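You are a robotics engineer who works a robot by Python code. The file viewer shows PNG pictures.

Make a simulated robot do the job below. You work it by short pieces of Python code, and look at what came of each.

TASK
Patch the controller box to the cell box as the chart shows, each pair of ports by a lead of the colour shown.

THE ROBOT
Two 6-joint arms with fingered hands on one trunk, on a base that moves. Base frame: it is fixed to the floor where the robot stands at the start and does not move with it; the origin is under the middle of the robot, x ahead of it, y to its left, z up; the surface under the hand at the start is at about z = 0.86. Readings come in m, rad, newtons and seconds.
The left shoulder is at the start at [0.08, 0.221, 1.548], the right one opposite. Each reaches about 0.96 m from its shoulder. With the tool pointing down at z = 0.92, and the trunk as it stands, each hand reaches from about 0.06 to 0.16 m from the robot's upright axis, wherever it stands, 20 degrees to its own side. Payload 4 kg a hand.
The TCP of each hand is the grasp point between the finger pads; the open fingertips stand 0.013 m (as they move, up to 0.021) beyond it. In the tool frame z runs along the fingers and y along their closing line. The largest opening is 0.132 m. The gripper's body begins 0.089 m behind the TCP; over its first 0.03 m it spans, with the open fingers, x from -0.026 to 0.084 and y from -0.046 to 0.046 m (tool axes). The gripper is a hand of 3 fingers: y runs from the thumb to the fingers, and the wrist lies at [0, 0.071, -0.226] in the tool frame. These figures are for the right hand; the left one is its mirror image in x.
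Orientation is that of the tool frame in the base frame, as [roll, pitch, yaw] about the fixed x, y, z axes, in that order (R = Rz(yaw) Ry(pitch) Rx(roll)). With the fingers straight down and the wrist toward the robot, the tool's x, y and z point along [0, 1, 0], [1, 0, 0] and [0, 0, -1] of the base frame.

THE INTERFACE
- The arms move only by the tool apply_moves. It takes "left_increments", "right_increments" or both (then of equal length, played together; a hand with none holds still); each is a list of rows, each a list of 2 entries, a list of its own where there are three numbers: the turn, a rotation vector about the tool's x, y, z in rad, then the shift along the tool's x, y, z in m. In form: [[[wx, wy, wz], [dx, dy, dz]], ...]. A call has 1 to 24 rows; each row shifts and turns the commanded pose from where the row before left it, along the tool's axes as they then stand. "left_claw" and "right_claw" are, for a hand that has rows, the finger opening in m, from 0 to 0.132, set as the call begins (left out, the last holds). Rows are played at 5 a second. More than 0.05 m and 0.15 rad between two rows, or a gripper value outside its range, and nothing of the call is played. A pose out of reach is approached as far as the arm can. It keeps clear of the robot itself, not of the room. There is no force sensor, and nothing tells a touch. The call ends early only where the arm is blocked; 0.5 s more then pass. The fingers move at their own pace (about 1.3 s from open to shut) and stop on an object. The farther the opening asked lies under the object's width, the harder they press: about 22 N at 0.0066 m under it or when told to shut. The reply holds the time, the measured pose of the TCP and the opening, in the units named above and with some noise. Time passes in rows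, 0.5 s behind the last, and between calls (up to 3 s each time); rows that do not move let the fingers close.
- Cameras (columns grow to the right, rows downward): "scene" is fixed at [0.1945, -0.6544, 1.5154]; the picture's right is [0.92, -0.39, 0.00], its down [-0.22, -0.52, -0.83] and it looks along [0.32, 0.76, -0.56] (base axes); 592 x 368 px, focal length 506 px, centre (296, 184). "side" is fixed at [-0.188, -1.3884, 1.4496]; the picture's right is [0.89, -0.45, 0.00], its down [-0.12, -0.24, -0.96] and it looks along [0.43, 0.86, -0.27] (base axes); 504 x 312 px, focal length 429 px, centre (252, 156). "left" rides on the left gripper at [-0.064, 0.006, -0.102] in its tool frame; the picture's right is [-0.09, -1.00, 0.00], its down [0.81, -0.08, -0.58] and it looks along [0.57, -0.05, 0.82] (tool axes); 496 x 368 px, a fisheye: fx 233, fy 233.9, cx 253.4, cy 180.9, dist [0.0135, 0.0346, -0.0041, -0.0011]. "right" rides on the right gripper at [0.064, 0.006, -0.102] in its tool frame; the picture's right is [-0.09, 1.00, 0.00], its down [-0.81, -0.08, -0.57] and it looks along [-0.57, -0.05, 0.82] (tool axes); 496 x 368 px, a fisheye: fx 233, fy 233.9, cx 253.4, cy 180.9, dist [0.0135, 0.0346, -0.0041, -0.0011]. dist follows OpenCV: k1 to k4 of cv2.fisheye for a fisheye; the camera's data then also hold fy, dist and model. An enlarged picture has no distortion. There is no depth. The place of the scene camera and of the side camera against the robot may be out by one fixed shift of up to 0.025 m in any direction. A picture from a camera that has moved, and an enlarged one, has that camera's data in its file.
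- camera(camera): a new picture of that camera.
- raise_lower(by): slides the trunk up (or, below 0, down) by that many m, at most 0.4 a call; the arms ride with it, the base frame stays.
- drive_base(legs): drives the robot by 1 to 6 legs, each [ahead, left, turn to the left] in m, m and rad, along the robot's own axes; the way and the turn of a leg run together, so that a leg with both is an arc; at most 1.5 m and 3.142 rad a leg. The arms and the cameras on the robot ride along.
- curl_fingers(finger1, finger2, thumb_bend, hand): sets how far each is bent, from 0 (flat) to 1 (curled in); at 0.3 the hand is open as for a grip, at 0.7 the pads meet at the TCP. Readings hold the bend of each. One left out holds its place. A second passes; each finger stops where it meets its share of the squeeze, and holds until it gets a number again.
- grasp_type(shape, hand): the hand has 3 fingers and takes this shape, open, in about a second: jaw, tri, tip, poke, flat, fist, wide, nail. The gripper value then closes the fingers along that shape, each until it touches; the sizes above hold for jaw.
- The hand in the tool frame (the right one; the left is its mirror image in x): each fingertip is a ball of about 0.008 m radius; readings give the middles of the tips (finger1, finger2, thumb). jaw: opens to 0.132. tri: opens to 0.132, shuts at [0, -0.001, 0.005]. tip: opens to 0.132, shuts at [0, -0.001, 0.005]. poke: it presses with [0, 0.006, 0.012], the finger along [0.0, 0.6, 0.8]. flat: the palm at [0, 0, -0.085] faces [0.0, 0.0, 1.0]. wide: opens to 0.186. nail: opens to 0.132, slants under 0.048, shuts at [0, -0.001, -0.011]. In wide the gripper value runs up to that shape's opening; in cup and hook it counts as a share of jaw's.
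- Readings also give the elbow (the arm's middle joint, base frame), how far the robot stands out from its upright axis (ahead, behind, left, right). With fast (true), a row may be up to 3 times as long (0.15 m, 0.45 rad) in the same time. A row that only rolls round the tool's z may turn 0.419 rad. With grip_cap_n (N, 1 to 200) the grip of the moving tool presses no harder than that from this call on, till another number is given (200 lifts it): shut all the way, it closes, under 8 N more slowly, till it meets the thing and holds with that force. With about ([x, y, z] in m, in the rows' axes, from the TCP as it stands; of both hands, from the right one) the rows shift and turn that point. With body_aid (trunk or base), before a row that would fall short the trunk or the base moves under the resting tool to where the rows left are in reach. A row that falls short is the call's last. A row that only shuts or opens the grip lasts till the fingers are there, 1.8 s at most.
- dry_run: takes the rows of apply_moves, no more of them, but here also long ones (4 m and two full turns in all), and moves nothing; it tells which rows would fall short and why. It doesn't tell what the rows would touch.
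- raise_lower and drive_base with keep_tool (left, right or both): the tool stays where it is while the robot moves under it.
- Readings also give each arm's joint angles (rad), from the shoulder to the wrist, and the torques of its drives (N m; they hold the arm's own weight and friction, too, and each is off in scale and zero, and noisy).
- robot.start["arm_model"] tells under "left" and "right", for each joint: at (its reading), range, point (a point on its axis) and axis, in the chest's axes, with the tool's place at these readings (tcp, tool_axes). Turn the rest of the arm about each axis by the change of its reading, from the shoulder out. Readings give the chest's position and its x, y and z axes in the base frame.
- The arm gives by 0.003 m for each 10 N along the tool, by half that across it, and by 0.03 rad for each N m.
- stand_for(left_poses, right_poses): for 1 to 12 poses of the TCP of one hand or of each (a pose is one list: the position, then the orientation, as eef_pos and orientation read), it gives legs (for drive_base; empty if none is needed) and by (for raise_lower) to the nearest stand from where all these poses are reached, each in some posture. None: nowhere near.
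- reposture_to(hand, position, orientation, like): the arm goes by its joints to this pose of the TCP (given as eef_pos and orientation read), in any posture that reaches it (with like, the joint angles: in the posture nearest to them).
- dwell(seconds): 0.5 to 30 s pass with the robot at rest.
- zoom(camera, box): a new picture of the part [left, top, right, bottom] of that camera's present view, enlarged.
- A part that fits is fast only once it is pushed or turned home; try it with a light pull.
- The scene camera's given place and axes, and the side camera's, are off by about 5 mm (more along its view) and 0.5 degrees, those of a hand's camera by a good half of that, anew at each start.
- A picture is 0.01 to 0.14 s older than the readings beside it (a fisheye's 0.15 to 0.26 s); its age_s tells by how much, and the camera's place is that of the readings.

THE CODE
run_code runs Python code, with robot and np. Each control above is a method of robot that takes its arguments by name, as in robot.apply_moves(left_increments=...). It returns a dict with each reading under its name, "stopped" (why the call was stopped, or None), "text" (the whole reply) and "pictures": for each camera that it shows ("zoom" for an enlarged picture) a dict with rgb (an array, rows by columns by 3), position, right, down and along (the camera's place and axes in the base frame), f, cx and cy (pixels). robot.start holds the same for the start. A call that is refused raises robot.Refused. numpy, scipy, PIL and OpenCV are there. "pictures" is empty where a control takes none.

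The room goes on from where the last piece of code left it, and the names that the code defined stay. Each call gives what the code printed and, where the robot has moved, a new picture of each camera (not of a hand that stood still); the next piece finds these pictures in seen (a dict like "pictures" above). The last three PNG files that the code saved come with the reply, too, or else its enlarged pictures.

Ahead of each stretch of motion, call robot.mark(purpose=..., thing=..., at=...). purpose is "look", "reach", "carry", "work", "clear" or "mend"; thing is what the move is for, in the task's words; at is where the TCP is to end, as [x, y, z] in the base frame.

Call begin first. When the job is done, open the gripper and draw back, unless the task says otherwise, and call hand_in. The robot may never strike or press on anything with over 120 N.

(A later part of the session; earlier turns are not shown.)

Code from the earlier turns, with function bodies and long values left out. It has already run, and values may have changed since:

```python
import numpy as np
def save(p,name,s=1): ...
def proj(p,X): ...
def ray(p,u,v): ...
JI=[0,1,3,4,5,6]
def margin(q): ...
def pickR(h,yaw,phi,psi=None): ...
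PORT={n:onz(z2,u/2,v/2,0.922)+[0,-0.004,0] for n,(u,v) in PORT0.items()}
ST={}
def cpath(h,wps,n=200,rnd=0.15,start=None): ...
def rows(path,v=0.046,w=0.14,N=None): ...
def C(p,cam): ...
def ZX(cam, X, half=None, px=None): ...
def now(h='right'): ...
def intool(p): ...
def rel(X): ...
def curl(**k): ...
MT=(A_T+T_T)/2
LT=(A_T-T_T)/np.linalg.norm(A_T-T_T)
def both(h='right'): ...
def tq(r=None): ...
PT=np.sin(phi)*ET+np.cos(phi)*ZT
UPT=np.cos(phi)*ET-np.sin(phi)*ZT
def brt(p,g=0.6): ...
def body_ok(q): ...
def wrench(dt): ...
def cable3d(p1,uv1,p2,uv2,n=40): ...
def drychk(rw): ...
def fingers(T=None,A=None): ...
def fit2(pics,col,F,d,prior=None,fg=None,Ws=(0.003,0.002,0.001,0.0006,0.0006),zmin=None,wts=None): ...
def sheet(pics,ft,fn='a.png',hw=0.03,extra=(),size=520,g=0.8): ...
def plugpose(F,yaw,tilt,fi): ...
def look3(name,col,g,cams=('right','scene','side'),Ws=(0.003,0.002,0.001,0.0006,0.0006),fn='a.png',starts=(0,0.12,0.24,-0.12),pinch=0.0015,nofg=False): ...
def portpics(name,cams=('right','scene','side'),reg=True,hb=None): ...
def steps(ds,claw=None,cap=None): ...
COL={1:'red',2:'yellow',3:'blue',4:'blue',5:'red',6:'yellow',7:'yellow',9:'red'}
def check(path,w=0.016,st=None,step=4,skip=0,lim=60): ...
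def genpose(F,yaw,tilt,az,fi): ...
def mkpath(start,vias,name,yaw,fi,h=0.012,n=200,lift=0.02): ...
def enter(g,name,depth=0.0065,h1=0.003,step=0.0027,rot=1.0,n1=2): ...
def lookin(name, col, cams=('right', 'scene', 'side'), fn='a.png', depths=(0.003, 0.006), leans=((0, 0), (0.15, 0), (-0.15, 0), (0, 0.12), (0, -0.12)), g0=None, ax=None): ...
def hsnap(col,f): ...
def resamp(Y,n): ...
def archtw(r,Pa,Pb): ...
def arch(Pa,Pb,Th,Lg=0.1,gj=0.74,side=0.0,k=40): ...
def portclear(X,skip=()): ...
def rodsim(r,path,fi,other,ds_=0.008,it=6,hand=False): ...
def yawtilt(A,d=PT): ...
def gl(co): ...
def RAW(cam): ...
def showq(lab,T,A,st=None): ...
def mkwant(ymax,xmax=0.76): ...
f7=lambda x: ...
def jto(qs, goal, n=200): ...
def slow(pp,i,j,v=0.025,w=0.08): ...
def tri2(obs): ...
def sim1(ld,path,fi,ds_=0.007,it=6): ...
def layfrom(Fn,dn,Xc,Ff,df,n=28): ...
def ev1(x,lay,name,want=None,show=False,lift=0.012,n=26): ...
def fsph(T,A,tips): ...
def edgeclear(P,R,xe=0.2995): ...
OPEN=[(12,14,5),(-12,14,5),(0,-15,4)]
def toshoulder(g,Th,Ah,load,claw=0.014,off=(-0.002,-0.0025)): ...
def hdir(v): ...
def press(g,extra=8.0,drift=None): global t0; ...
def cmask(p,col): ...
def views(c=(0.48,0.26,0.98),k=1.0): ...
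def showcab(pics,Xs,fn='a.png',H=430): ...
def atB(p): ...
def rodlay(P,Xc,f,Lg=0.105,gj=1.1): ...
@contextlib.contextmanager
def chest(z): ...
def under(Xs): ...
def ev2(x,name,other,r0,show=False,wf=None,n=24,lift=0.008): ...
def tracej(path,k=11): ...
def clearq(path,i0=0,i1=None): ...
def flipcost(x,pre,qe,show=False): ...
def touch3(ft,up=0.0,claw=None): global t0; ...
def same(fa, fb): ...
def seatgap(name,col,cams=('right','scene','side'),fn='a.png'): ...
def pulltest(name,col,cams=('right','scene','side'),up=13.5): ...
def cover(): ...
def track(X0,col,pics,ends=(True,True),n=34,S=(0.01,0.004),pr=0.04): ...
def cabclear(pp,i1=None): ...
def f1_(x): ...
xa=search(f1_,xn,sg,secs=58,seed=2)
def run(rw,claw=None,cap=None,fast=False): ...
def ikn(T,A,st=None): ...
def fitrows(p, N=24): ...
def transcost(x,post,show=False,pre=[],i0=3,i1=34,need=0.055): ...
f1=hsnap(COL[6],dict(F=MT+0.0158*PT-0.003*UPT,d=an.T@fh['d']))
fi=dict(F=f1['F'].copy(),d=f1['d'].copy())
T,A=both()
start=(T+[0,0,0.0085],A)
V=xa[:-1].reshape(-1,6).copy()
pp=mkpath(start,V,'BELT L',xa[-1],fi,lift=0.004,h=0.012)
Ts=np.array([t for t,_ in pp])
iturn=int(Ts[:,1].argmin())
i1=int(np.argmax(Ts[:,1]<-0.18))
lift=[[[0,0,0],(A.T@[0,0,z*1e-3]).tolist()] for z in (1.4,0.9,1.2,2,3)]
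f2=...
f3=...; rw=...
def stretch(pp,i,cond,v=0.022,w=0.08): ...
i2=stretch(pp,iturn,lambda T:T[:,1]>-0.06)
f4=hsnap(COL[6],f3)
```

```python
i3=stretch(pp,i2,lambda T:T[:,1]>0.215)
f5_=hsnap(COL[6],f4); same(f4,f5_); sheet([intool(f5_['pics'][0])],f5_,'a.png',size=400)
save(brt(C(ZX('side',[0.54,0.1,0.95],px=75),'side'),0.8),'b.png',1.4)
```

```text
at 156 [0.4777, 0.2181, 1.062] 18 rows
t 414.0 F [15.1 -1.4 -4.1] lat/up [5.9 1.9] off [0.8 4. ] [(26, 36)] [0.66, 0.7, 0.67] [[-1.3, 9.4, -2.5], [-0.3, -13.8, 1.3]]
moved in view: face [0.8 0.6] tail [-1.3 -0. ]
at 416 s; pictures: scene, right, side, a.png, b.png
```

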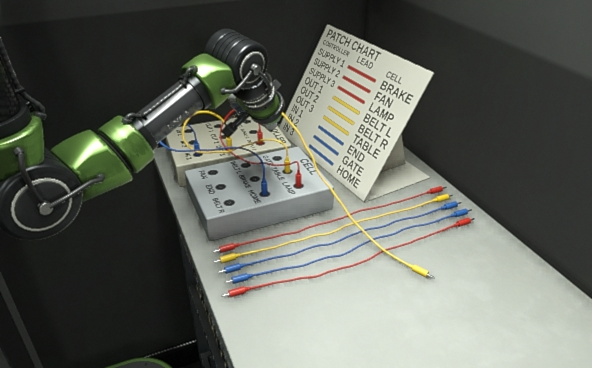

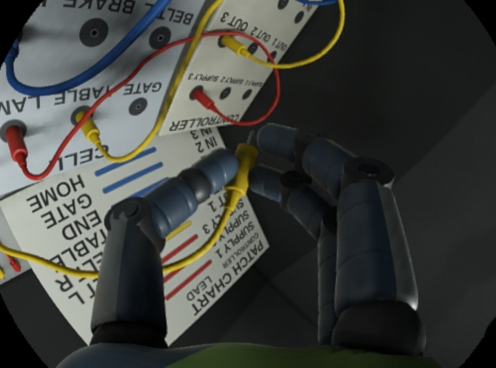

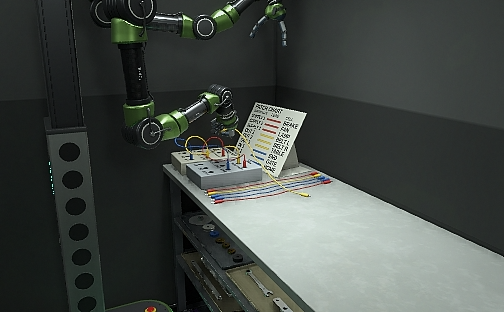

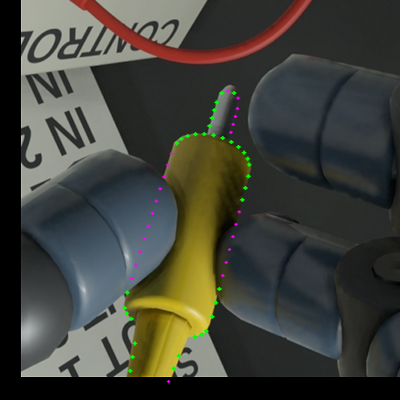

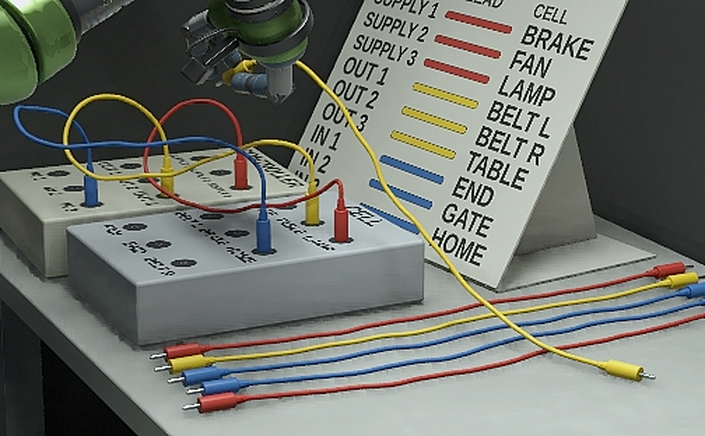

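```python
fi=dict(F=f5_['F']+0.001*UPT,d=f5_['d'].copy()); start=both()
pp=mkpath(start,[(0.474,0.252,1.02,21,22,-68)],'BELT L',24,fi,lift=0,h=0.012); print(check(pp,w=0.012))
stretch(pp,0,lambda T:T[:,2]<0,v=0.016,w=0.07)
g=look3('BELT L',COL[6],f5_)
```

```text
margin (0.56, 180, 5) body 0.12 dq 0.03 rows 10 qend [-0.94  0.03  1.62 -1.   -1.4  -1.31] {'cell': (20, 'B0', 199), 'ctrl': (36, 'A0', 199), 'cab8': (1, 'cam', 199), 'cab9': (30, 'A0', 199), 'cab7': (-7, 'T0', 196)}
at 199 [0.4575, 0.2453, 0.9622] 18 rows
right 7 discs [ 0.1 -0.9 -0.2  0.7 -1.3  0.4] rms 0.53
scores [np.float32(15.7), np.float32(14.0), np.float32(12.3), np.float32(19.6)]
BELT L tip-port [ 4.17 -4.02  8.  ] lean deg [15.8  1.7] [(7, 17), (7, 21), (12, 23)] sd [0.09 0.08 0.08] | in hand [17.08 -4.72 -3.98] [  0.7 -13.2] pinch over face 17.6 off [ 3.6 -0.5] hand-read [-0.5  0.3 -1.8]
at 424 s; pictures: scene, right, side, a.png
```

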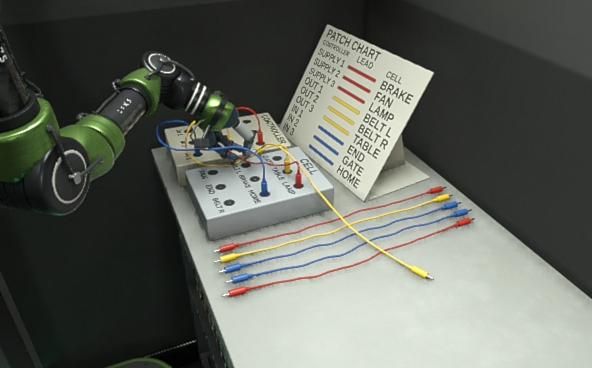

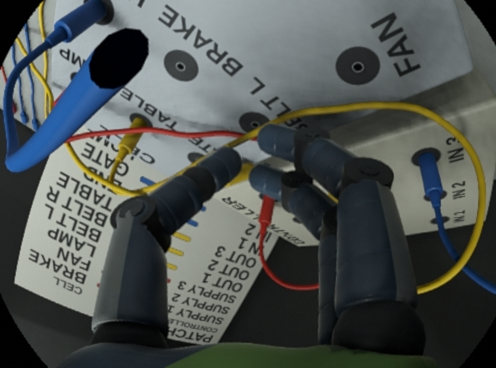

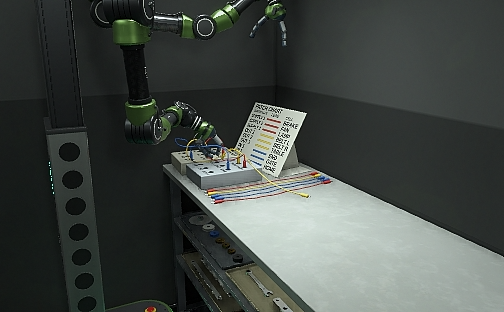

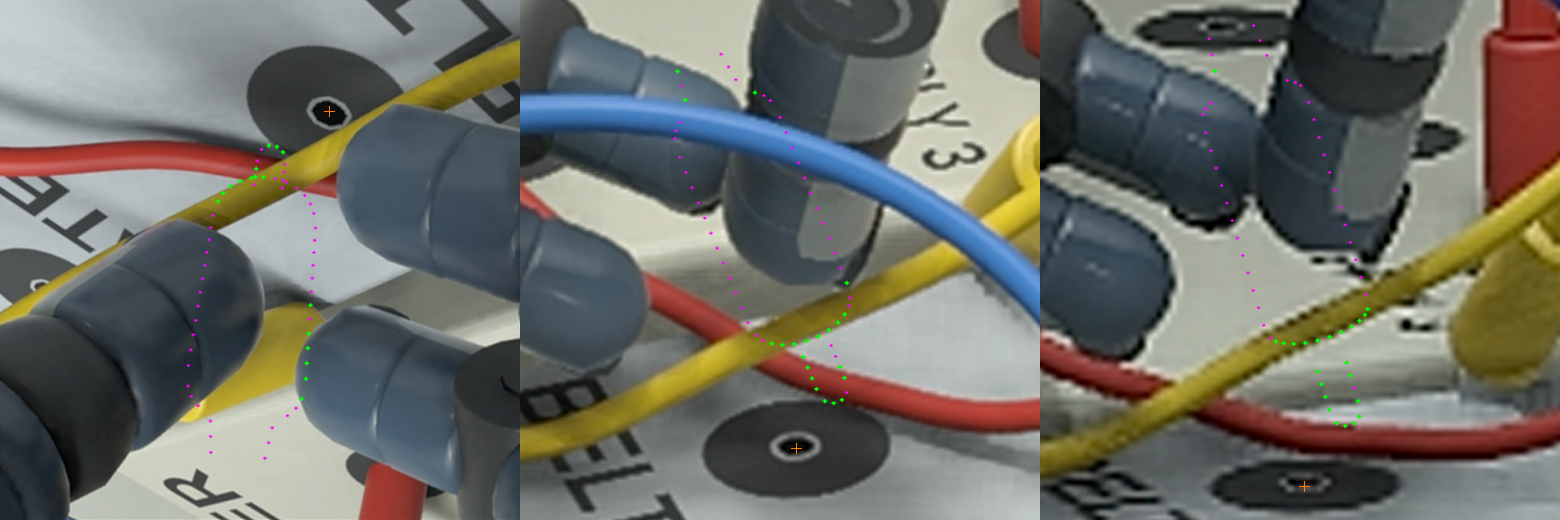

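```python
c=(0.52,0.24,0.95); v1=C(ZX('scene',c,px=62),'scene'); v2=C(ZX('left',c,px=36),'left'); v3=C(ZX('side',c,px=34),'side')
save(brt(v1,0.8),'a.png',1.5); save(brt(v2,0.8),'b.png',1.4); save(brt(v3,0.8),'c.png',1.5); print(ST['right_bend'],rel(ST['right_fingertips']).round(1).tolist())
```

```text
[0.66, 0.7, 0.69] [[10.2, 6.4, 21.2], [-0.2, 10.3, -1.8], [-0.2, -13.0, 0.8]]
at 424 s; pictures: a.png, b.png, c.png
```

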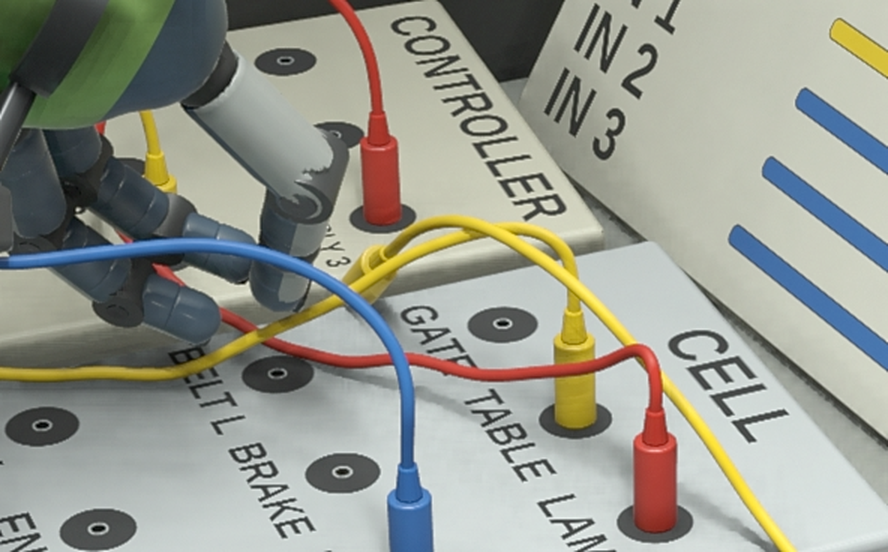

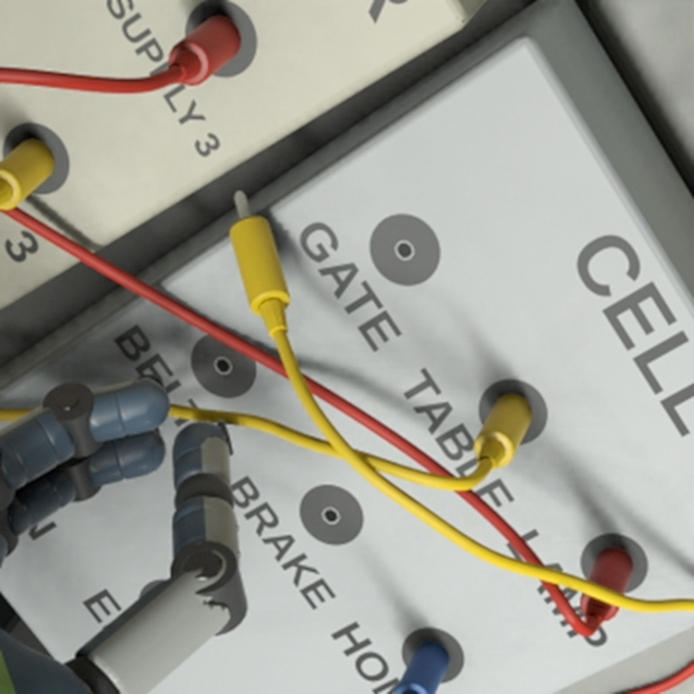

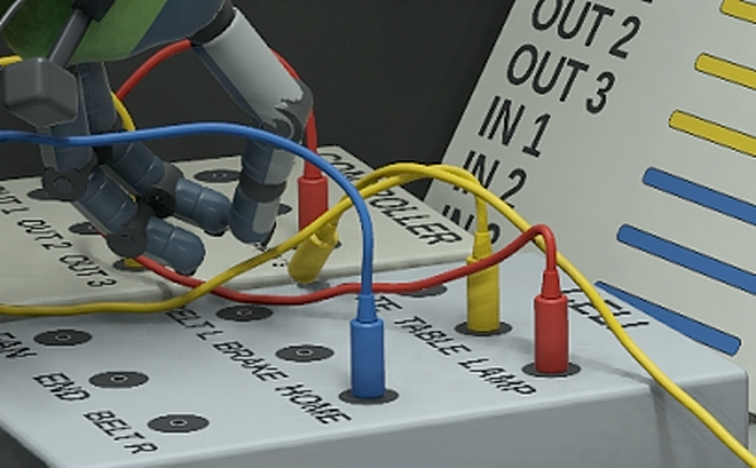

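```python
Ff=tri2([(v2,247/1.4,226/1.4),(v3,303/1.5,270/1.5)]); Fr=tri2([(v2,268/1.4,297/1.4),(v3,322/1.5,239/1.5),(v1,375/1.5,262/1.5)]); print(Ff,Fr,np.linalg.norm(Ff-Fr))
pcs=[C(ZX('left',Fr,px=16),'left'),C(ZX('scene',Fr),'scene'),C(ZX('side',Fr),'side')]
fr=fit2(pcs,COL[6],Ff,(Ff-Fr)/np.linalg.norm(Ff-Fr),None,fingers(*both()),(0.003,0.002,0.001,0.0006,0.0006)); d=fr['d']; print(fr['F'],d,fr['inl'],'az %.0f tilt %.0f'%(np.degrees(np.arctan2(-d[1],-d[0])),np.degrees(np.arccos(-d[2]))))
sheet(pcs,fr,'a.png',size=450)
az_=np.degrees(np.arctan2(-d[1],-d[0])); tl_=np.degrees(np.arccos(-d[2]))
for ph in (20,27,35):
  dt_=pickR('right',0,np.radians(ph)).T@np.array([1.,0,0]); fg_=dict(F=MT+0.0148*dt_,d=dt_)
  for yw in (-75,-60,-45,-30,-15,0):
    T,A=genpose(fr['F'],yw,tl_,az_,fg_); q=ikn(T,A); P,R=fsph(T,A,OPEN); T2,A2=plugpose(PORT['BELT L'],yw,0,fg_); q2=ikn(T2,A2)
    print(ph,yw,'None' if q is None else '%s m%.2f b%.2f'%(q[JI].round(2),margin(q),body_ok(q)),'low',[round((P[i*42:i*42+42,2]-R[i*42:i*42+42]).min()*1e3-919.5) for i in range(3)],'| insert','None' if q2 is None else 'm%.2f'%margin(q2))
```

```text
[0.5069 0.2858 0.9248] [0.5074 0.2674 0.9423] 0.02541704031927543
[0.507  0.2848 0.924 ] [ 0.0025  0.7075 -0.7067] [(12, 52), (8, 40), (30, 58)] az -90 tilt 45
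20 -75 [-0.54  0.4   1.2   0.22 -1.94 -0.16] m0.06 b0.25 low [17, 10, 3] | insert m-0.14
20 -60 [-0.58  0.32  1.32  0.07 -1.85 -0.34] m0.15 b0.23 low [16, 13, 0] | insert m-0.17
20 -45 [-0.6   0.23  1.42 -0.06 -1.72 -0.51] m0.29 b0.20 low [15, 15, -2] | insert m-0.12
20 -30 [-0.62  0.15  1.5  -0.16 -1.54 -0.67] m0.46 b0.18 low [12, 17, -4] | insert m-0.03
20 -15 [-0.63  0.08  1.55 -0.24 -1.33 -0.82] m0.67 b0.15 low [9, 18, -5] | insert m0.11
20 0 [-0.61  0.01  1.57 -0.28 -1.09 -0.97] m0.92 b0.13 low [5, 18, -5] | insert m0.29
27 -75 [-0.59  0.43  1.17  0.14 -1.98 -0.08] m0.03 b0.26 low [14, 10, 3] | insert None
27 -60 [-0.63  0.33  1.31 -0.02 -1.88 -0.24] m0.13 b0.23 low [14, 13, 0] | insert m-0.13
27 -45 [-0.67  0.23  1.43 -0.15 -1.74 -0.39] m0.27 b0.20 low [12, 15, -2] | insert m-0.12
27 -30 [-0.69  0.14  1.51 -0.27 -1.55 -0.53] m0.46 b0.17 low [10, 17, -4] | insert m-0.02
27 -15 [-0.69  0.05  1.56 -0.36 -1.32 -0.66] m0.69 b0.14 low [7, 18, -5] | insert m0.13
27 0 [-0.67 -0.02  1.57 -0.43 -1.05 -0.77] m0.96 b0.12 low [4, 18, -5] | insert m0.32
35 -75 [-0.65  0.47  1.11  0.05 -2.01  0.01] m-0.00 b0.26 low [11, 10, 3] | insert None
35 -60 [-0.69  0.36  1.28 -0.12 -1.91 -0.13] m0.09 b0.23 low [11, 13, 0] | insert None
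35 -45 [-0.73  0.24  1.41 -0.26 -1.76 -0.27] m0.24 b0.19 low [10, 15, -2] | insert m-0.11
35 -30 [-0.76  0.14  1.5  -0.39 -1.56 -0.38] m0.44 b0.16 low [8, 17, -4] | insert m-0.02
35 -15 [-0.77  0.04  1.54 -0.5  -1.32 -0.46] m0.69 b0.14 low [5, 18, -5] | insert m0.14
35 0 [-0.75 -0.04  1.55 -0.61 -1.04 -0.53] m0.97 b0.12 low [2, 18, -5] | insert m0.35
at 424 s; pictures: a.png
```

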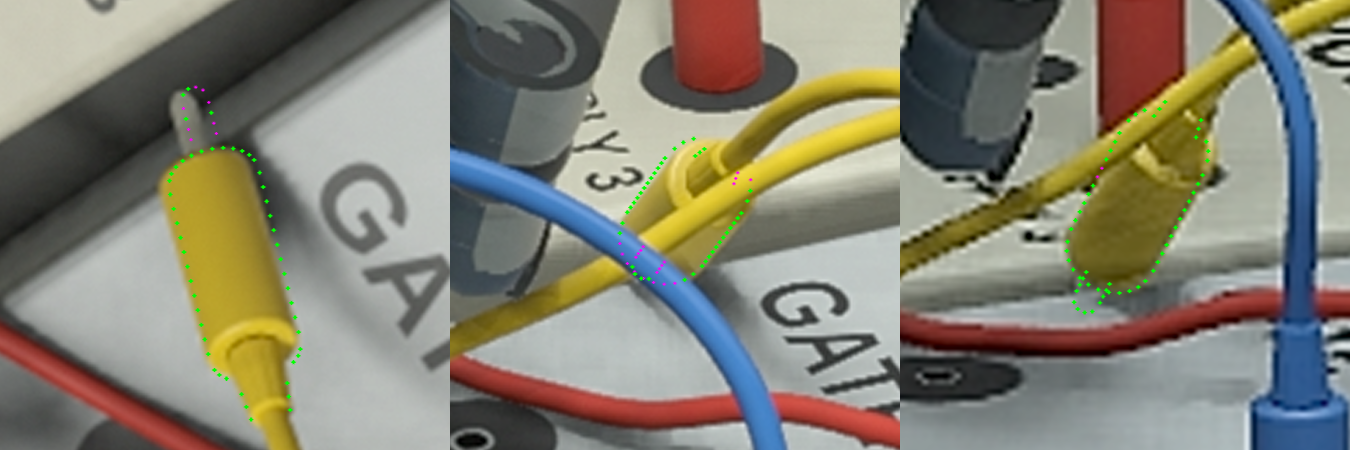

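```python
def griptool(ph,back): dt_=pickR('right',0,np.radians(ph)).T@np.array([1.,0,0]); return dict(F=MT+back*dt_,d=dt_)
def airpose(f,yw,fg_):
    d=f['d']; return genpose(f['F'],yw,np.degrees(np.arccos(-d[2])),np.degrees(np.arctan2(-d[1],-d[0])),fg_)
fg_=griptool(21,0.0168); Tg,Ag=airpose(fr,-67,fg_); print(ikn(Tg,Ag).round(2))
T,A=both(); hov=(Tg+[0,0,0.02],Ag); mid=airpose(dict(F=np.array([0.49,0.275,1.0]),d=np.array([0,0.55,-0.835])),-25,fg_)
pt_=cpath('right',[(T-0.035*A[:,2]+[0,0,0.02],A),mid,(Tg+[0,0,0.04],Ag),hov],start=(T,A)); print(check(pt_,w=0.016)); print(cabclear(pt_[::12]).round(0))
```

```text
[-0.57  0.36  0.    1.27  0.13 -1.91 -0.24]
margin (-0.02, 188, 5) body 0.12 dq 0.05 rows 16 qend [-0.57  0.35  1.33  0.13 -1.97 -0.24] {'cell': (18, 'B0', 0), 'ctrl': (29, 'T0', 199), 'cab8': (0, 'cam', 0), 'cab9': (23, 'T0', 199), 'cab7': (-6, 'T1', 199)}
[-4.  5.  9. 13. 18. 20. 20. 20. 21. 22. 22. 17. 13. 10.  9.  6.  2.]
at 424 s; pictures: none, as the robot has not moved
```

```python
u7=[(v2,np.array([(490,462),(470,482),(430,482),(380,467),(330,448),(270,425),(220,415),(170,412)])/1.4),(v1,np.array([(574,310),(570,260),(545,233),(505,229),(450,243),(400,262),(330,303),(250,342),(190,369)])/1.5)]
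Y7=cable3d(*u7[1],*u7[0],14); print(Y7.round(3).T)
u6=[(v2,np.array([(279,335),(300,390),(340,447),(400,497),(470,546),(540,574),(600,594),(650,607),(690,607)])/1.4),(v1,np.array([(385,255),(410,232),(445,221),(490,230),(540,258),(590,300),(630,345),(680,400),(720,452)])/1.5)]
Y6=cable3d(*u6[1],*u6[0],14); print(Y6.round(3).T)
Y7d,Y6d=resamp(Y7,60),resamp(Y6,60)
for ph in (15,21,30,40):
  for yw in (-75,-65,-55):
    fg2=griptool(ph,0.0172); T2,A2=airpose(fr,yw,fg2); q=ikn(T2,A2); P,R=fsph(T2,A2,OPEN); dd=lambda Y:(np.linalg.norm(P[:,None]-Y[None],axis=2).min(1)-R-0.00175).min()*1e3
    print(ph,yw,'m%.2f'%margin(q),'low',[round((P[i*42:i*42+42,2]-R[i*42:i*42+42]).min()*1e3-919.5,1) for i in range(3)],'y7 %.0f y6 %.0f'%(dd(Y7d),dd(Y6d[8:])),'knuckle',P[84+28].round(3))
```

```text
[[0.543 0.543 0.541 0.533 0.524 0.515 0.506 0.498 0.489 0.48  0.471 0.462 0.452 0.442]
 [0.194 0.194 0.199 0.205 0.213 0.219 0.226 0.231 0.236 0.24  0.244 0.248 0.251 0.254]
 [0.957 0.97  0.979 0.981 0.978 0.973 0.968 0.961 0.954 0.948 0.942 0.937 0.932 0.928]]
[[0.506 0.51  0.515 0.521 0.526 0.53  0.534 0.538 0.542 0.545 0.549 0.552 0.555 0.559]
 [0.255 0.241 0.227 0.214 0.201 0.188 0.178 0.17  0.161 0.153 0.145 0.137 0.129 0.123]
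 [0.952 0.966 0.977 0.98  0.982 0.982 0.98  0.976 0.971 0.966 0.962 0.957 0.952 0.946]]
15 -75 m0.08 low [np.float64(20.2), np.float64(12.0), np.float64(4.4)] y7 -7 y6 29 knuckle [0.464 0.229 0.964]
15 -65 m0.13 low [np.float64(19.9), np.float64(13.8), np.float64(2.6)] y7 -10 y6 29 knuckle [0.467 0.224 0.959]
15 -55 m0.20 low [np.float64(19.2), np.float64(15.5), np.float64(0.9)] y7 -5 y6 29 knuckle [0.471 0.219 0.954]
21 -75 m0.05 low [np.float64(18.1), np.float64(12.0), np.float64(4.4)] y7 -4 y6 30 knuckle [0.463 0.233 0.967]
21 -65 m0.11 low [np.float64(17.9), np.float64(13.8), np.float64(2.6)] y7 -9 y6 30 knuckle [0.465 0.228 0.962]
21 -55 m0.18 low [np.float64(17.2), np.float64(15.4), np.float64(1.0)] y7 -8 y6 29 knuckle [0.468 0.223 0.957]
30 -75 m0.01 low [np.float64(14.8), np.float64(11.9), np.float64(4.5)] y7 -0 y6 31 knuckle [0.461 0.239 0.971]
30 -65 m0.07 low [np.float64(14.7), np.float64(13.7), np.float64(2.7)] y7 -6 y6 30 knuckle [0.461 0.234 0.966]
30 -55 m0.15 low [np.float64(14.1), np.float64(15.3), np.float64(1.1)] y7 -10 y6 30 knuckle [0.463 0.228 0.96 ]
40 -75 m-0.02 low [np.float64(11.0), np.float64(11.8), np.float64(4.6)] y7 4 y6 32 knuckle [0.459 0.247 0.975]
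40 -65 m0.03 low [np.float64(11.0), np.float64(13.6), np.float64(2.8)] y7 -2 y6 32 knuckle [0.458 0.241 0.969]
40 -55 m0.11 low [np.float64(10.5), np.float64(15.2), np.float64(1.2)] y7 -7 y6 32 knuckle [0.458 0.235 0.963]
at 424 s; pictures: none, as the robot has not moved
```

```python
fg_=griptool(23,0.0168); Tg,Ag=airpose(fr,-66,fg_); hov=(Tg+[0,0,0.017],Ag); v3_=airpose(fr,-48,fg_)
T,A=both(); mid=airpose(dict(F=np.array([0.492,0.275,0.992]),d=np.array([0,0.55,-0.835])),-15,fg_)
pt_=cpath('right',[(T-0.035*A[:,2]+[0,0,0.02],A),mid,(v3_[0]+[0,0,0.042],v3_[1]),hov],start=(T,A)); print(check(pt_,w=0.016))
rw,fs=fitrows(pt_); print(len(rw),fs)
if drychk(rw):
    robot.mark(purpose='mend',thing='yellow lead, near plug (slipped)',at=Tg.tolist())
    run(rw,claw=0.0145,cap=10,fast=fs)
    def airfit(col,f0,cams=('right','scene','side'),fn='a.png',prior=None):
        c=f0['F']-0.012*f0['d']; pcs=portpics(prior,cams) if isinstance(prior,str) else [C(ZX(k,c,px=(50 if k=='right' else None)),k) for k in cams]
        tn,an=now(); ft=fit2(pcs,col,f0['F'],f0['d'],None,fingers(tn,an),(0.005,0.003,0.002,0.001,0.0006,0.0006)); d=ft['d']
        print(ft['F'],'az %.0f tilt %.0f'%(np.degrees(np.arctan2(-d[1],-d[0])),np.degrees(np.arccos(-d[2]))),ft['inl'],'mid barrel in hand',rel(an.T@(ft['F']-0.0168*d-tn)),'lat/up',np.degrees([an.T@d@LT,an.T@d@UPT]).round(1))
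        if fn: sheet(pcs,ft,fn,size=450)
        return ft
    fr2=airfit(COL[6],fr,('right',),'a.png'); fr3=airfit(COL[6],fr,('right','scene','side'),'b.png')
```

```text
margin (0.04, 199, 5) body 0.12 dq 0.05 rows 16 qend [-0.58  0.35  1.33  0.09 -1.96 -0.23] {'cell': (17, 'T0', 199), 'ctrl': (26, 'T0', 199), 'cab8': (0, 'cam', 0), 'cab9': (20, 'T0', 199), 'cab7': (-7, 'T1', 184)}
16 False
[0.5051 0.2821 0.9277] az -86 tilt 45 [(43, 48)] mid barrel in hand [ 7.16 -7.29 -9.75] lat/up [-2.8 -0.4]
[0.5062 0.2823 0.925 ] az -85 tilt 45 [(40, 48), (16, 25), (32, 46)] mid barrel in hand [  9.17  -6.87 -12.01] lat/up [-3.1 -0. ]
at 428 s; pictures: scene, right, side, a.png, b.png
```

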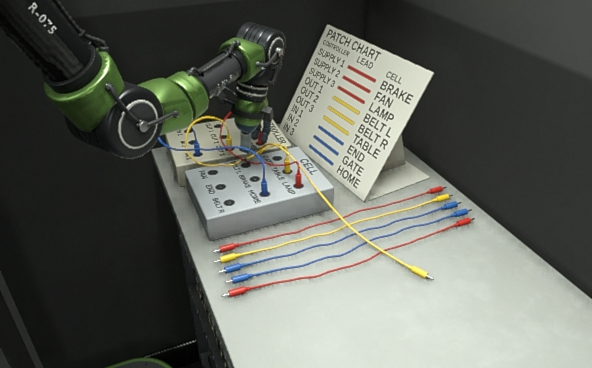

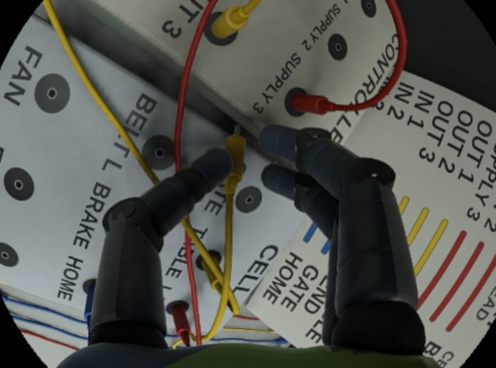

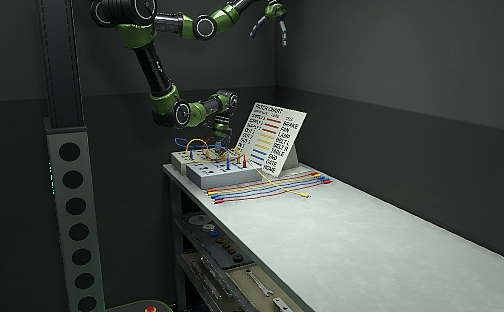

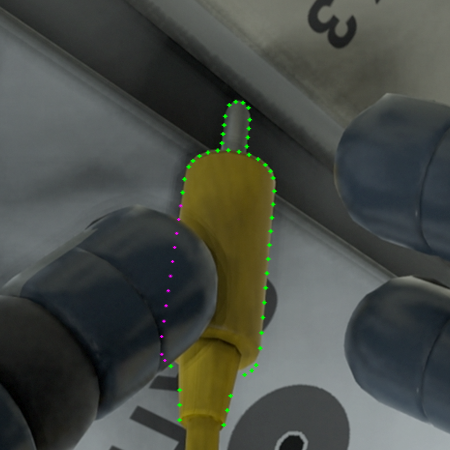

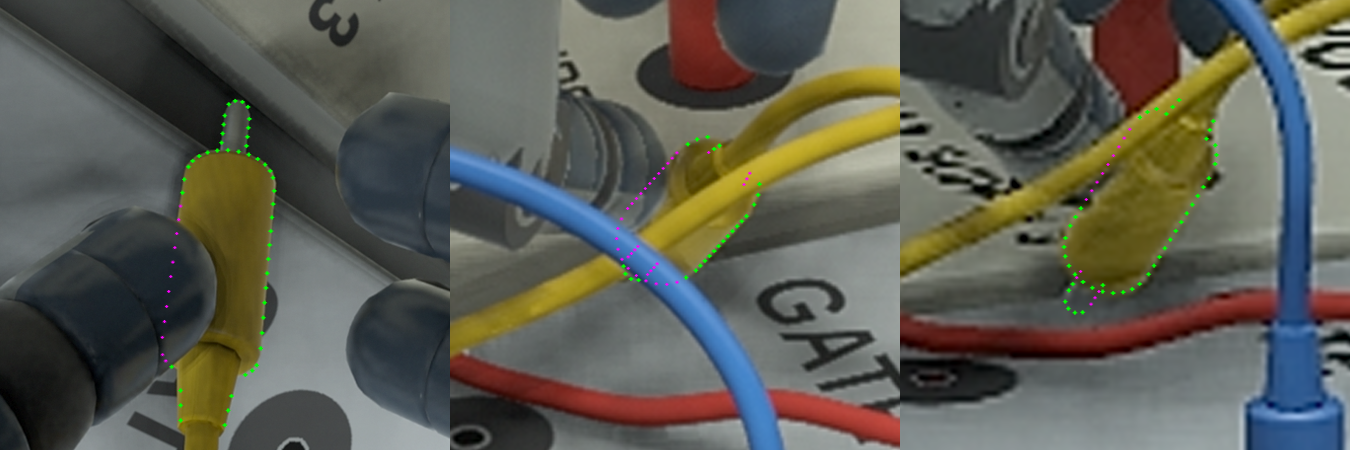

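```python
tn,an=now(); Tg,Ag=airpose(fr2,-64,fg_); Tg=Tg-Ag@UPT*0.0013; t0=tq()
P,R=fsph(Tg,Ag,OPEN); print('low',[round((P[i*42:i*42+42,2]-R[i*42:i*42+42]).min()*1e3-919.5-2.2,1) for i in range(3)],margin(ikn(Tg,Ag)))
p=cpath('right',[(Tg+Ag@(0.009*UPT-0.004*PT),Ag),(Tg,Ag)],start=(tn,an)); run(rows(p,v=0.006,w=0.05)); print('force',wrench(tq()-t0).round(1),rel(ST['right_fingertips'])[1:].round(1).tolist())
fr4=airfit(COL[6],fr2,('right',),'a.png')
```

```text
low [np.float64(17.7), np.float64(13.5), np.float64(3.5)] 0.06519680754717738
force [-0.4 -0.7  0.7] [[-0.2, 16.2, 0.9], [0.2, -15.8, -2.0]]
[0.507  0.2819 0.9258] az -88 tilt 44 [(42, 53)] mid barrel in hand [1.55 0.66 0.02] lat/up [ 0.8 -3.8]
at 429 s; pictures: scene, right, side, a.png
```

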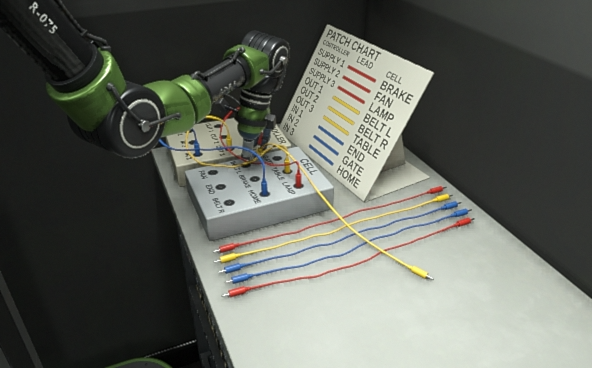

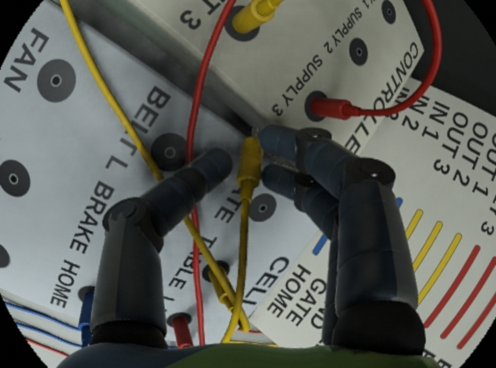

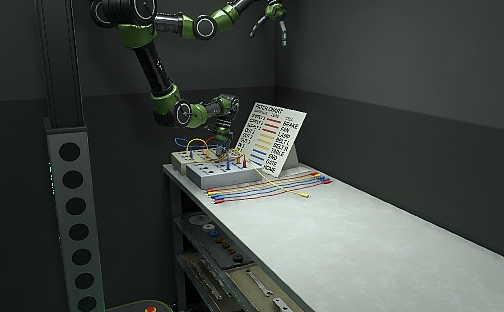

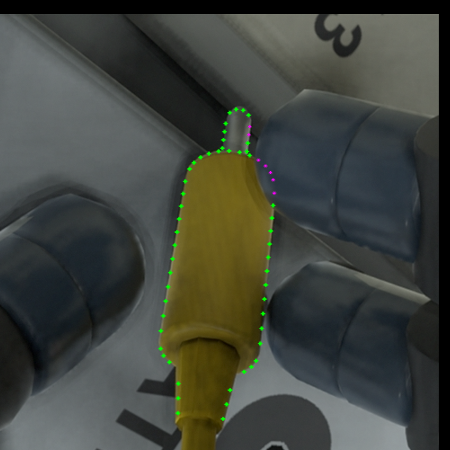

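```python
A=both()[1]; steps([tuple(A@(2.2*PT-0.4*UPT+0.5*LT))])
curl(finger2=0.705,thumb_bend=0.69)
if abs(rel(ST['right_fingertips'])[1][1]-rel(ST['right_fingertips'])[2][1])<28.5:
    robot.mark(purpose='carry',thing='yellow lead, near plug to BELT L',at=plugpose(PORT['BELT L'],0,0,fg_)[0].tolist())
    steps([(0,0,3),(-0.5,-1,5),(-1.5,-2,6)])
tn,an=now(); f1=hsnap(COL[6],dict(F=MT+0.016*fg_['d'],d=an.T@fr4['d'])); sheet([intool(f1['pics'][0])],f1,'a.png',size=400)
```

```text
bend [0.66, 0.68, 0.69] tips rel [[10.17, 6.43, 21.25], [-0.08, 13.33, -1.21], [0.55, -12.59, 0.87]] w 0.0135
t 432.0 F [16.9  0.1 -1. ] lat/up [-1.2 -0.3] off [0.7 0.9] [(38, 45)] [0.66, 0.68, 0.69] [[-0.1, 13.3, -1.2], [0.0, -11.0, 1.3]]
at 432 s; pictures: scene, right, side, a.png
```

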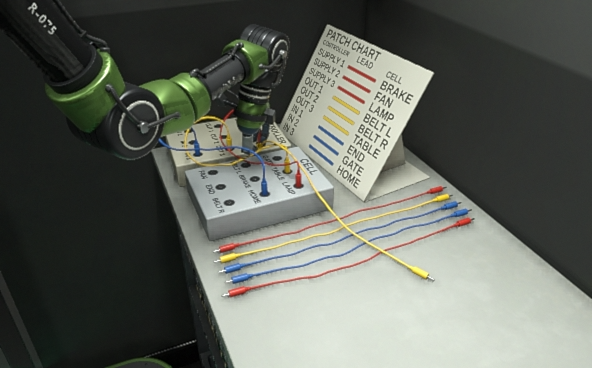

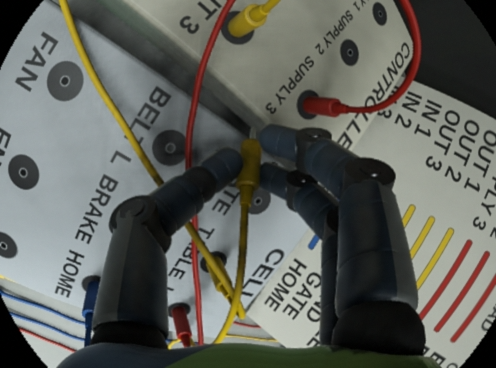

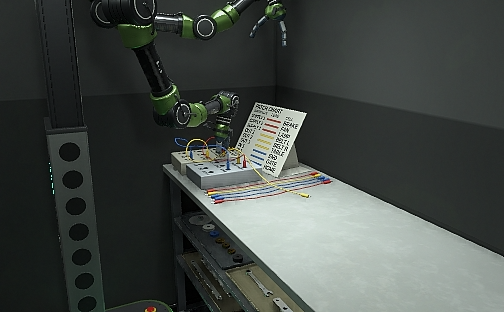

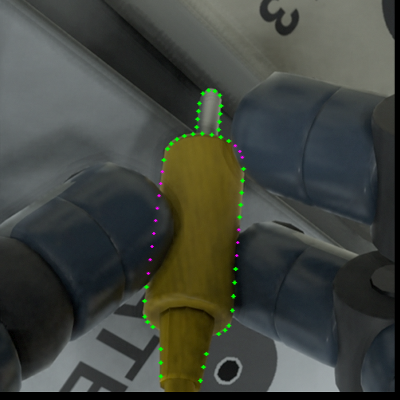

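```python
fi=dict(F=f1['F'].copy(),d=f1['d'].copy()); start=both(); P_=PORT['BELT L']
pp=cpath('right',[genpose((0.488,0.274,0.955),-30,22,-80,fi),plugpose(P_+[0.003,0.010,0.030],-2,0,fi),plugpose(P_+[0,0.001,0.0245],0,0,fi)],start=start); print(check(pp,w=0.012))
stretch(pp,0,lambda T:T[:,2]<0,v=0.014,w=0.08)
g=look3('BELT L',COL[6],f1)
```

```text
margin (0.02, 52, 5) body 0.16 dq 0.03 rows 12 qend [-0.94  0.16  1.51 -0.92 -1.73 -1.03] {'cell': (17, 'T0', 0), 'ctrl': (30, 'T0', 0), 'cab8': (12, 'cam', 199), 'cab9': (17, 'T0', 0), 'cab7': (-8, 'T1', 88)}
at 199 [0.4599, 0.2502, 0.966] 19 rows
right 10 discs [-0.6 -0.8  0.6  1.   0.9  3.7] rms 0.52
scores [np.float32(57.6), np.float32(57.6), np.float32(57.6), np.float32(57.6)]
BELT L tip-port [-3.45  1.65 10.54] lean deg [-2.1  1.1] [(30, 39), (11, 18), (17, 36)] sd [0.06 0.03 0.06] | in hand [16.19  0.24  0.57] [-0.2  1.6] pinch over face 16.2 off [ 0.8 -0.1] hand-read [-0.1 -0.2 -2.4]
at 437 s; pictures: scene, right, side, a.png
```

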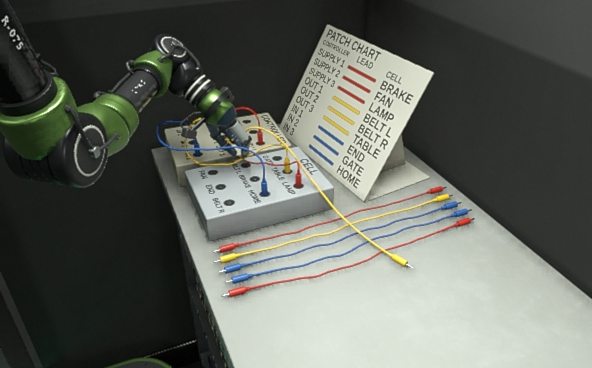

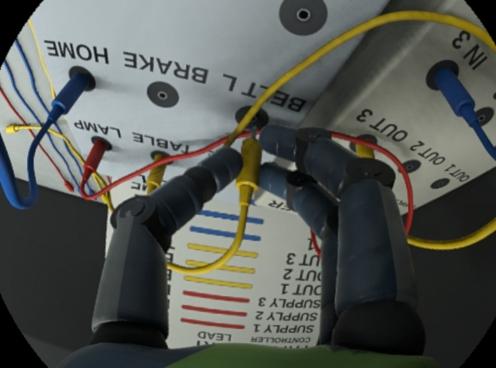

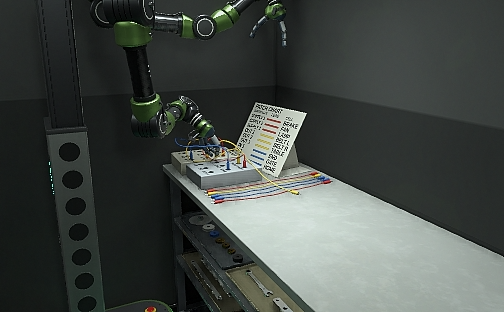

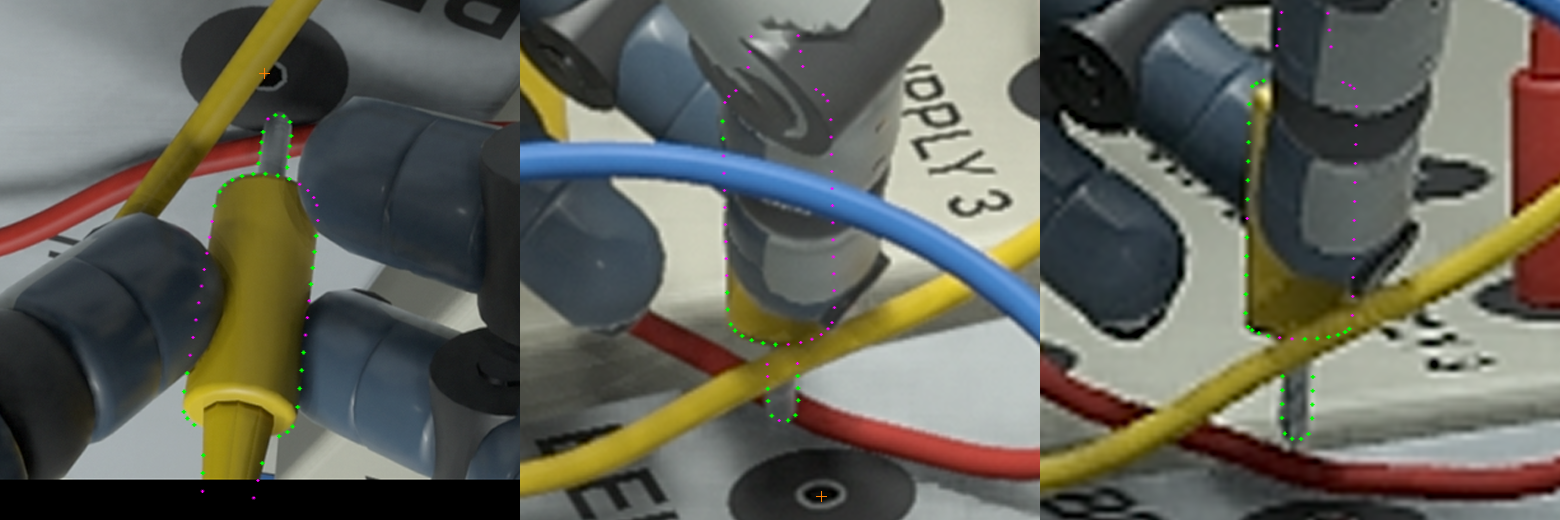

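```python
import inspect
g=look3('BELT L',COL[6],g)
print(both()[0], ST['right_bend'])
```

```text
right 10 discs [-0.6 -0.8  0.6  1.   0.9  3.7] rms 0.52
scores [np.float32(57.8), np.float32(57.8), np.float32(57.8), np.float32(57.8)]
BELT L tip-port [-3.44  1.65 10.54] lean deg [-2.1  1.1] [(30, 40), (11, 18), (17, 36)] sd [0.06 0.03 0.06] | in hand [16.19  0.24  0.57] [-0.2  1.5] pinch over face 16.2 off [ 0.8 -0.1] hand-read [-0.1 -0.2 -2.4]
[0.4596 0.2505 0.9646] [0.66, 0.68, 0.69]
at 437 s; pictures: a.png
```

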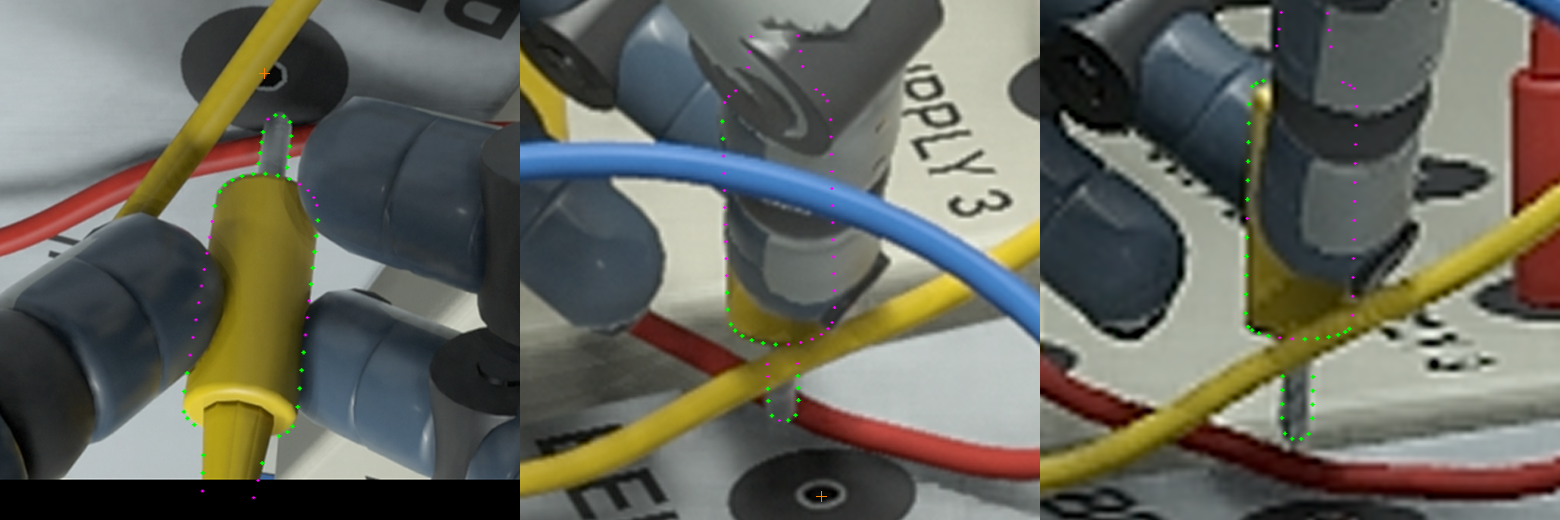

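```python
pics=portpics('BELT L')
def sheet2px(p,ft,a,b,hw=0.03,size=520):
    c=ft['F']-0.008*ft['d']; u,v=proj(p,c)[0]; s=np.linalg.norm(proj(p,c+p['right']*hw)-proj(p,c)); k=size/(2*s)
    return (a-size/2)/k+u,(b-size/2)/k+v
def line3(pa,A2,pb,B2):
    # plane from b; points along a
    n=np.cross(ray(pb,*B2[0]),ray(pb,*B2[1])); out=[]
    for u,v in A2:
        d=ray(pa,u,v); t=((np.array(pb['position'])-pa['position'])@n)/(d@n); out.append(pa['position']+t*d)
    return np.array(out)
A2=[sheet2px(pics[0],g,*ab) for ab in [(302,3),(245,75),(195,138),(140,205)]]
B2=[sheet2px(pics[1],g,a-520,b) for a,b in [(640,425),(930,295)]]
X=line3(pics[0],A2,pics[1],B2); print(((X-PORT['BELT L'])*1e3).round(1))
print((g['F']-PORT['BELT L'])*1e3)
```

```text
right 10 discs [-0.6 -0.8  0.6  1.   0.9  3.7] rms 0.52
[[-26.   -3.1  15.9]
 [-18.1  -6.5  20.2]
 [-10.8  -9.7  24.2]
 [ -2.7 -13.5  28.9]]
[-2.9515  1.3936 24.0259]
at 437 s; pictures: 1785_zoom.png, 1786_zoom.png, 1787_zoom.png
```

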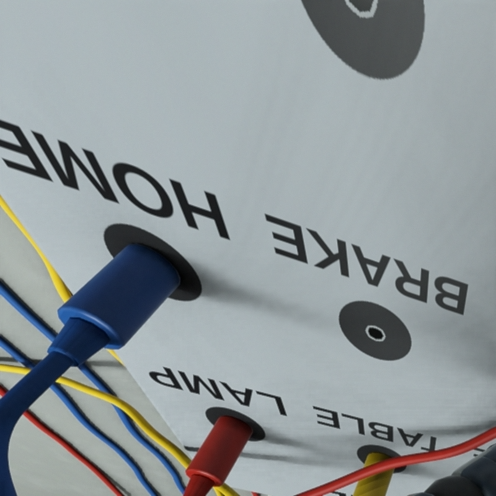

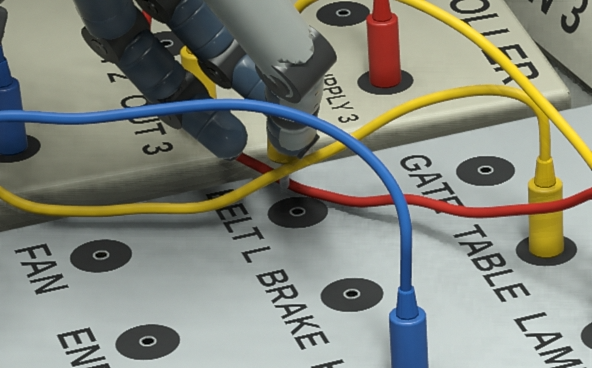

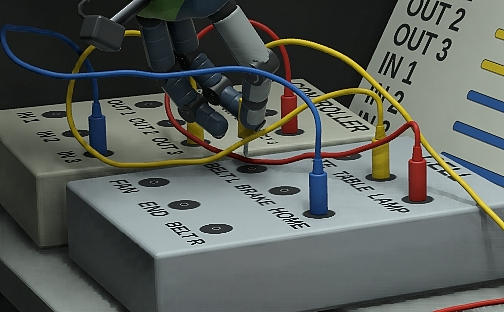

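```python
robot.mark(purpose='work',thing='yellow lead: plug into BELT L',at=(both()[0]+[0.003,-0.002,-0.02]).tolist())
t0=tq(); enter(g,'BELT L',depth=0.009,n1=3); w=wrench(tq()-t0); print(w.round(1))
g1=lookin('BELT L',COL[6])
```

```text
[-0.6 -0.6  4.6]
right 5 discs [ 0.4  0.3 -1.5  2.7  1.2  3.1] rms 0.58
BELT L gap 7.9 lean [ 0.9 -1.4] [(33, 38), (1, 6), (8, 23)] score 48 pinch over face 16.2 off [0.8 0.3] tips [[-0.1, 13.3, -1.2], [0.0, -11.0, 1.3]] [0.66, 0.68, 0.69]
at 439 s; pictures: scene, right, side, a.png
```

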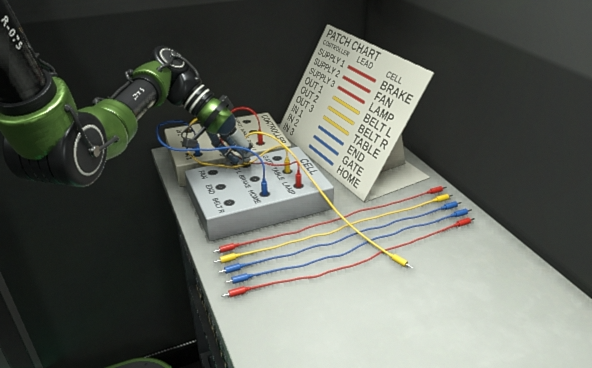

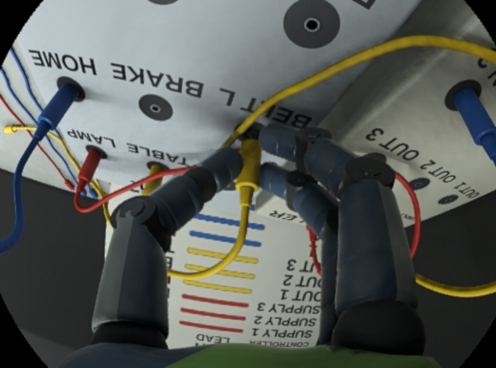

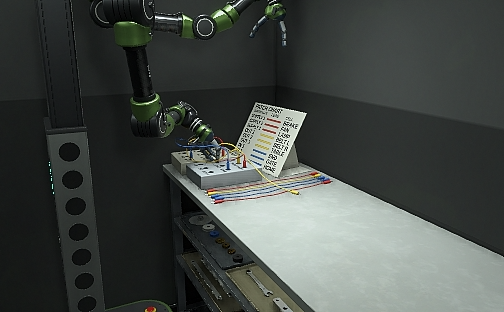

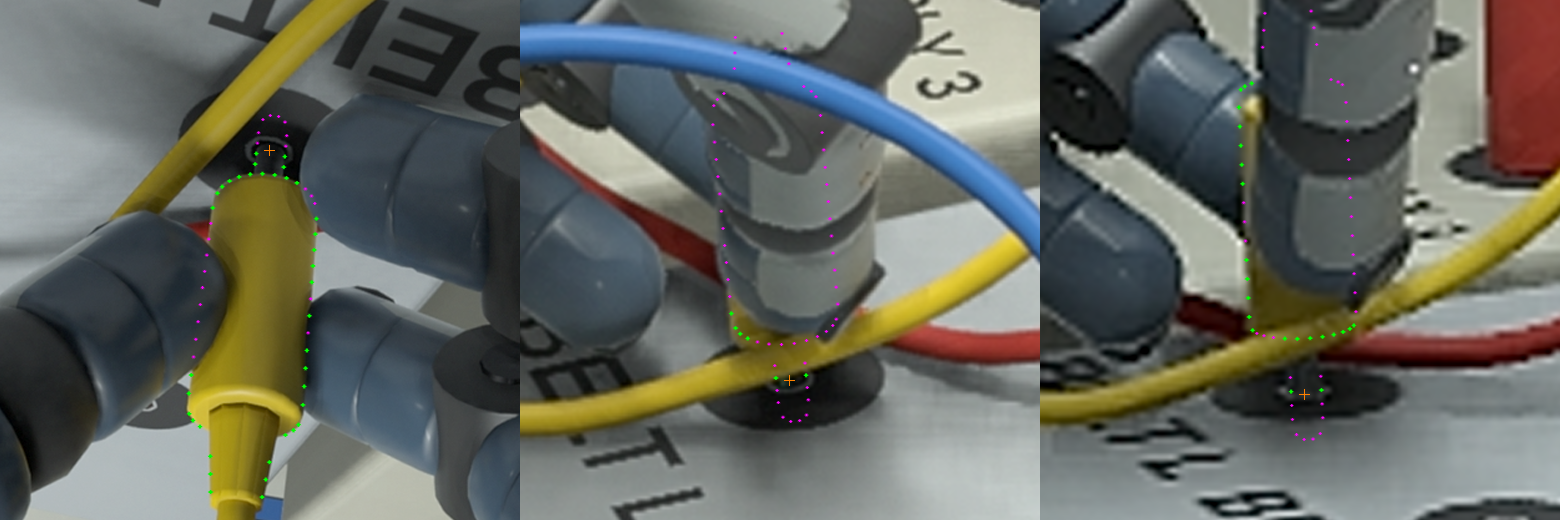

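```python
toshoulder(g1,*g1['hand'],4.6,off=(-0.002,-0.0015))
g2=lookin('BELT L',COL[6])
```

```text
shift [ 0.9 -1.2 20.8]
right 11 discs [-0.6 -2.4  0.2  2.   0.8  1.6] rms 0.53
BELT L gap 6.2 lean [-1.   0.1] [(25, 27), (29, 32), (28, 38)] score 92 pinch over face 34.3 off [-1.8  0.4] tips [[0.9, 16.0, 1.4], [0.0, -16.9, -1.2]] [0.66, 0.66, 0.65]
at 440 s; pictures: scene, right, side, a.png
```

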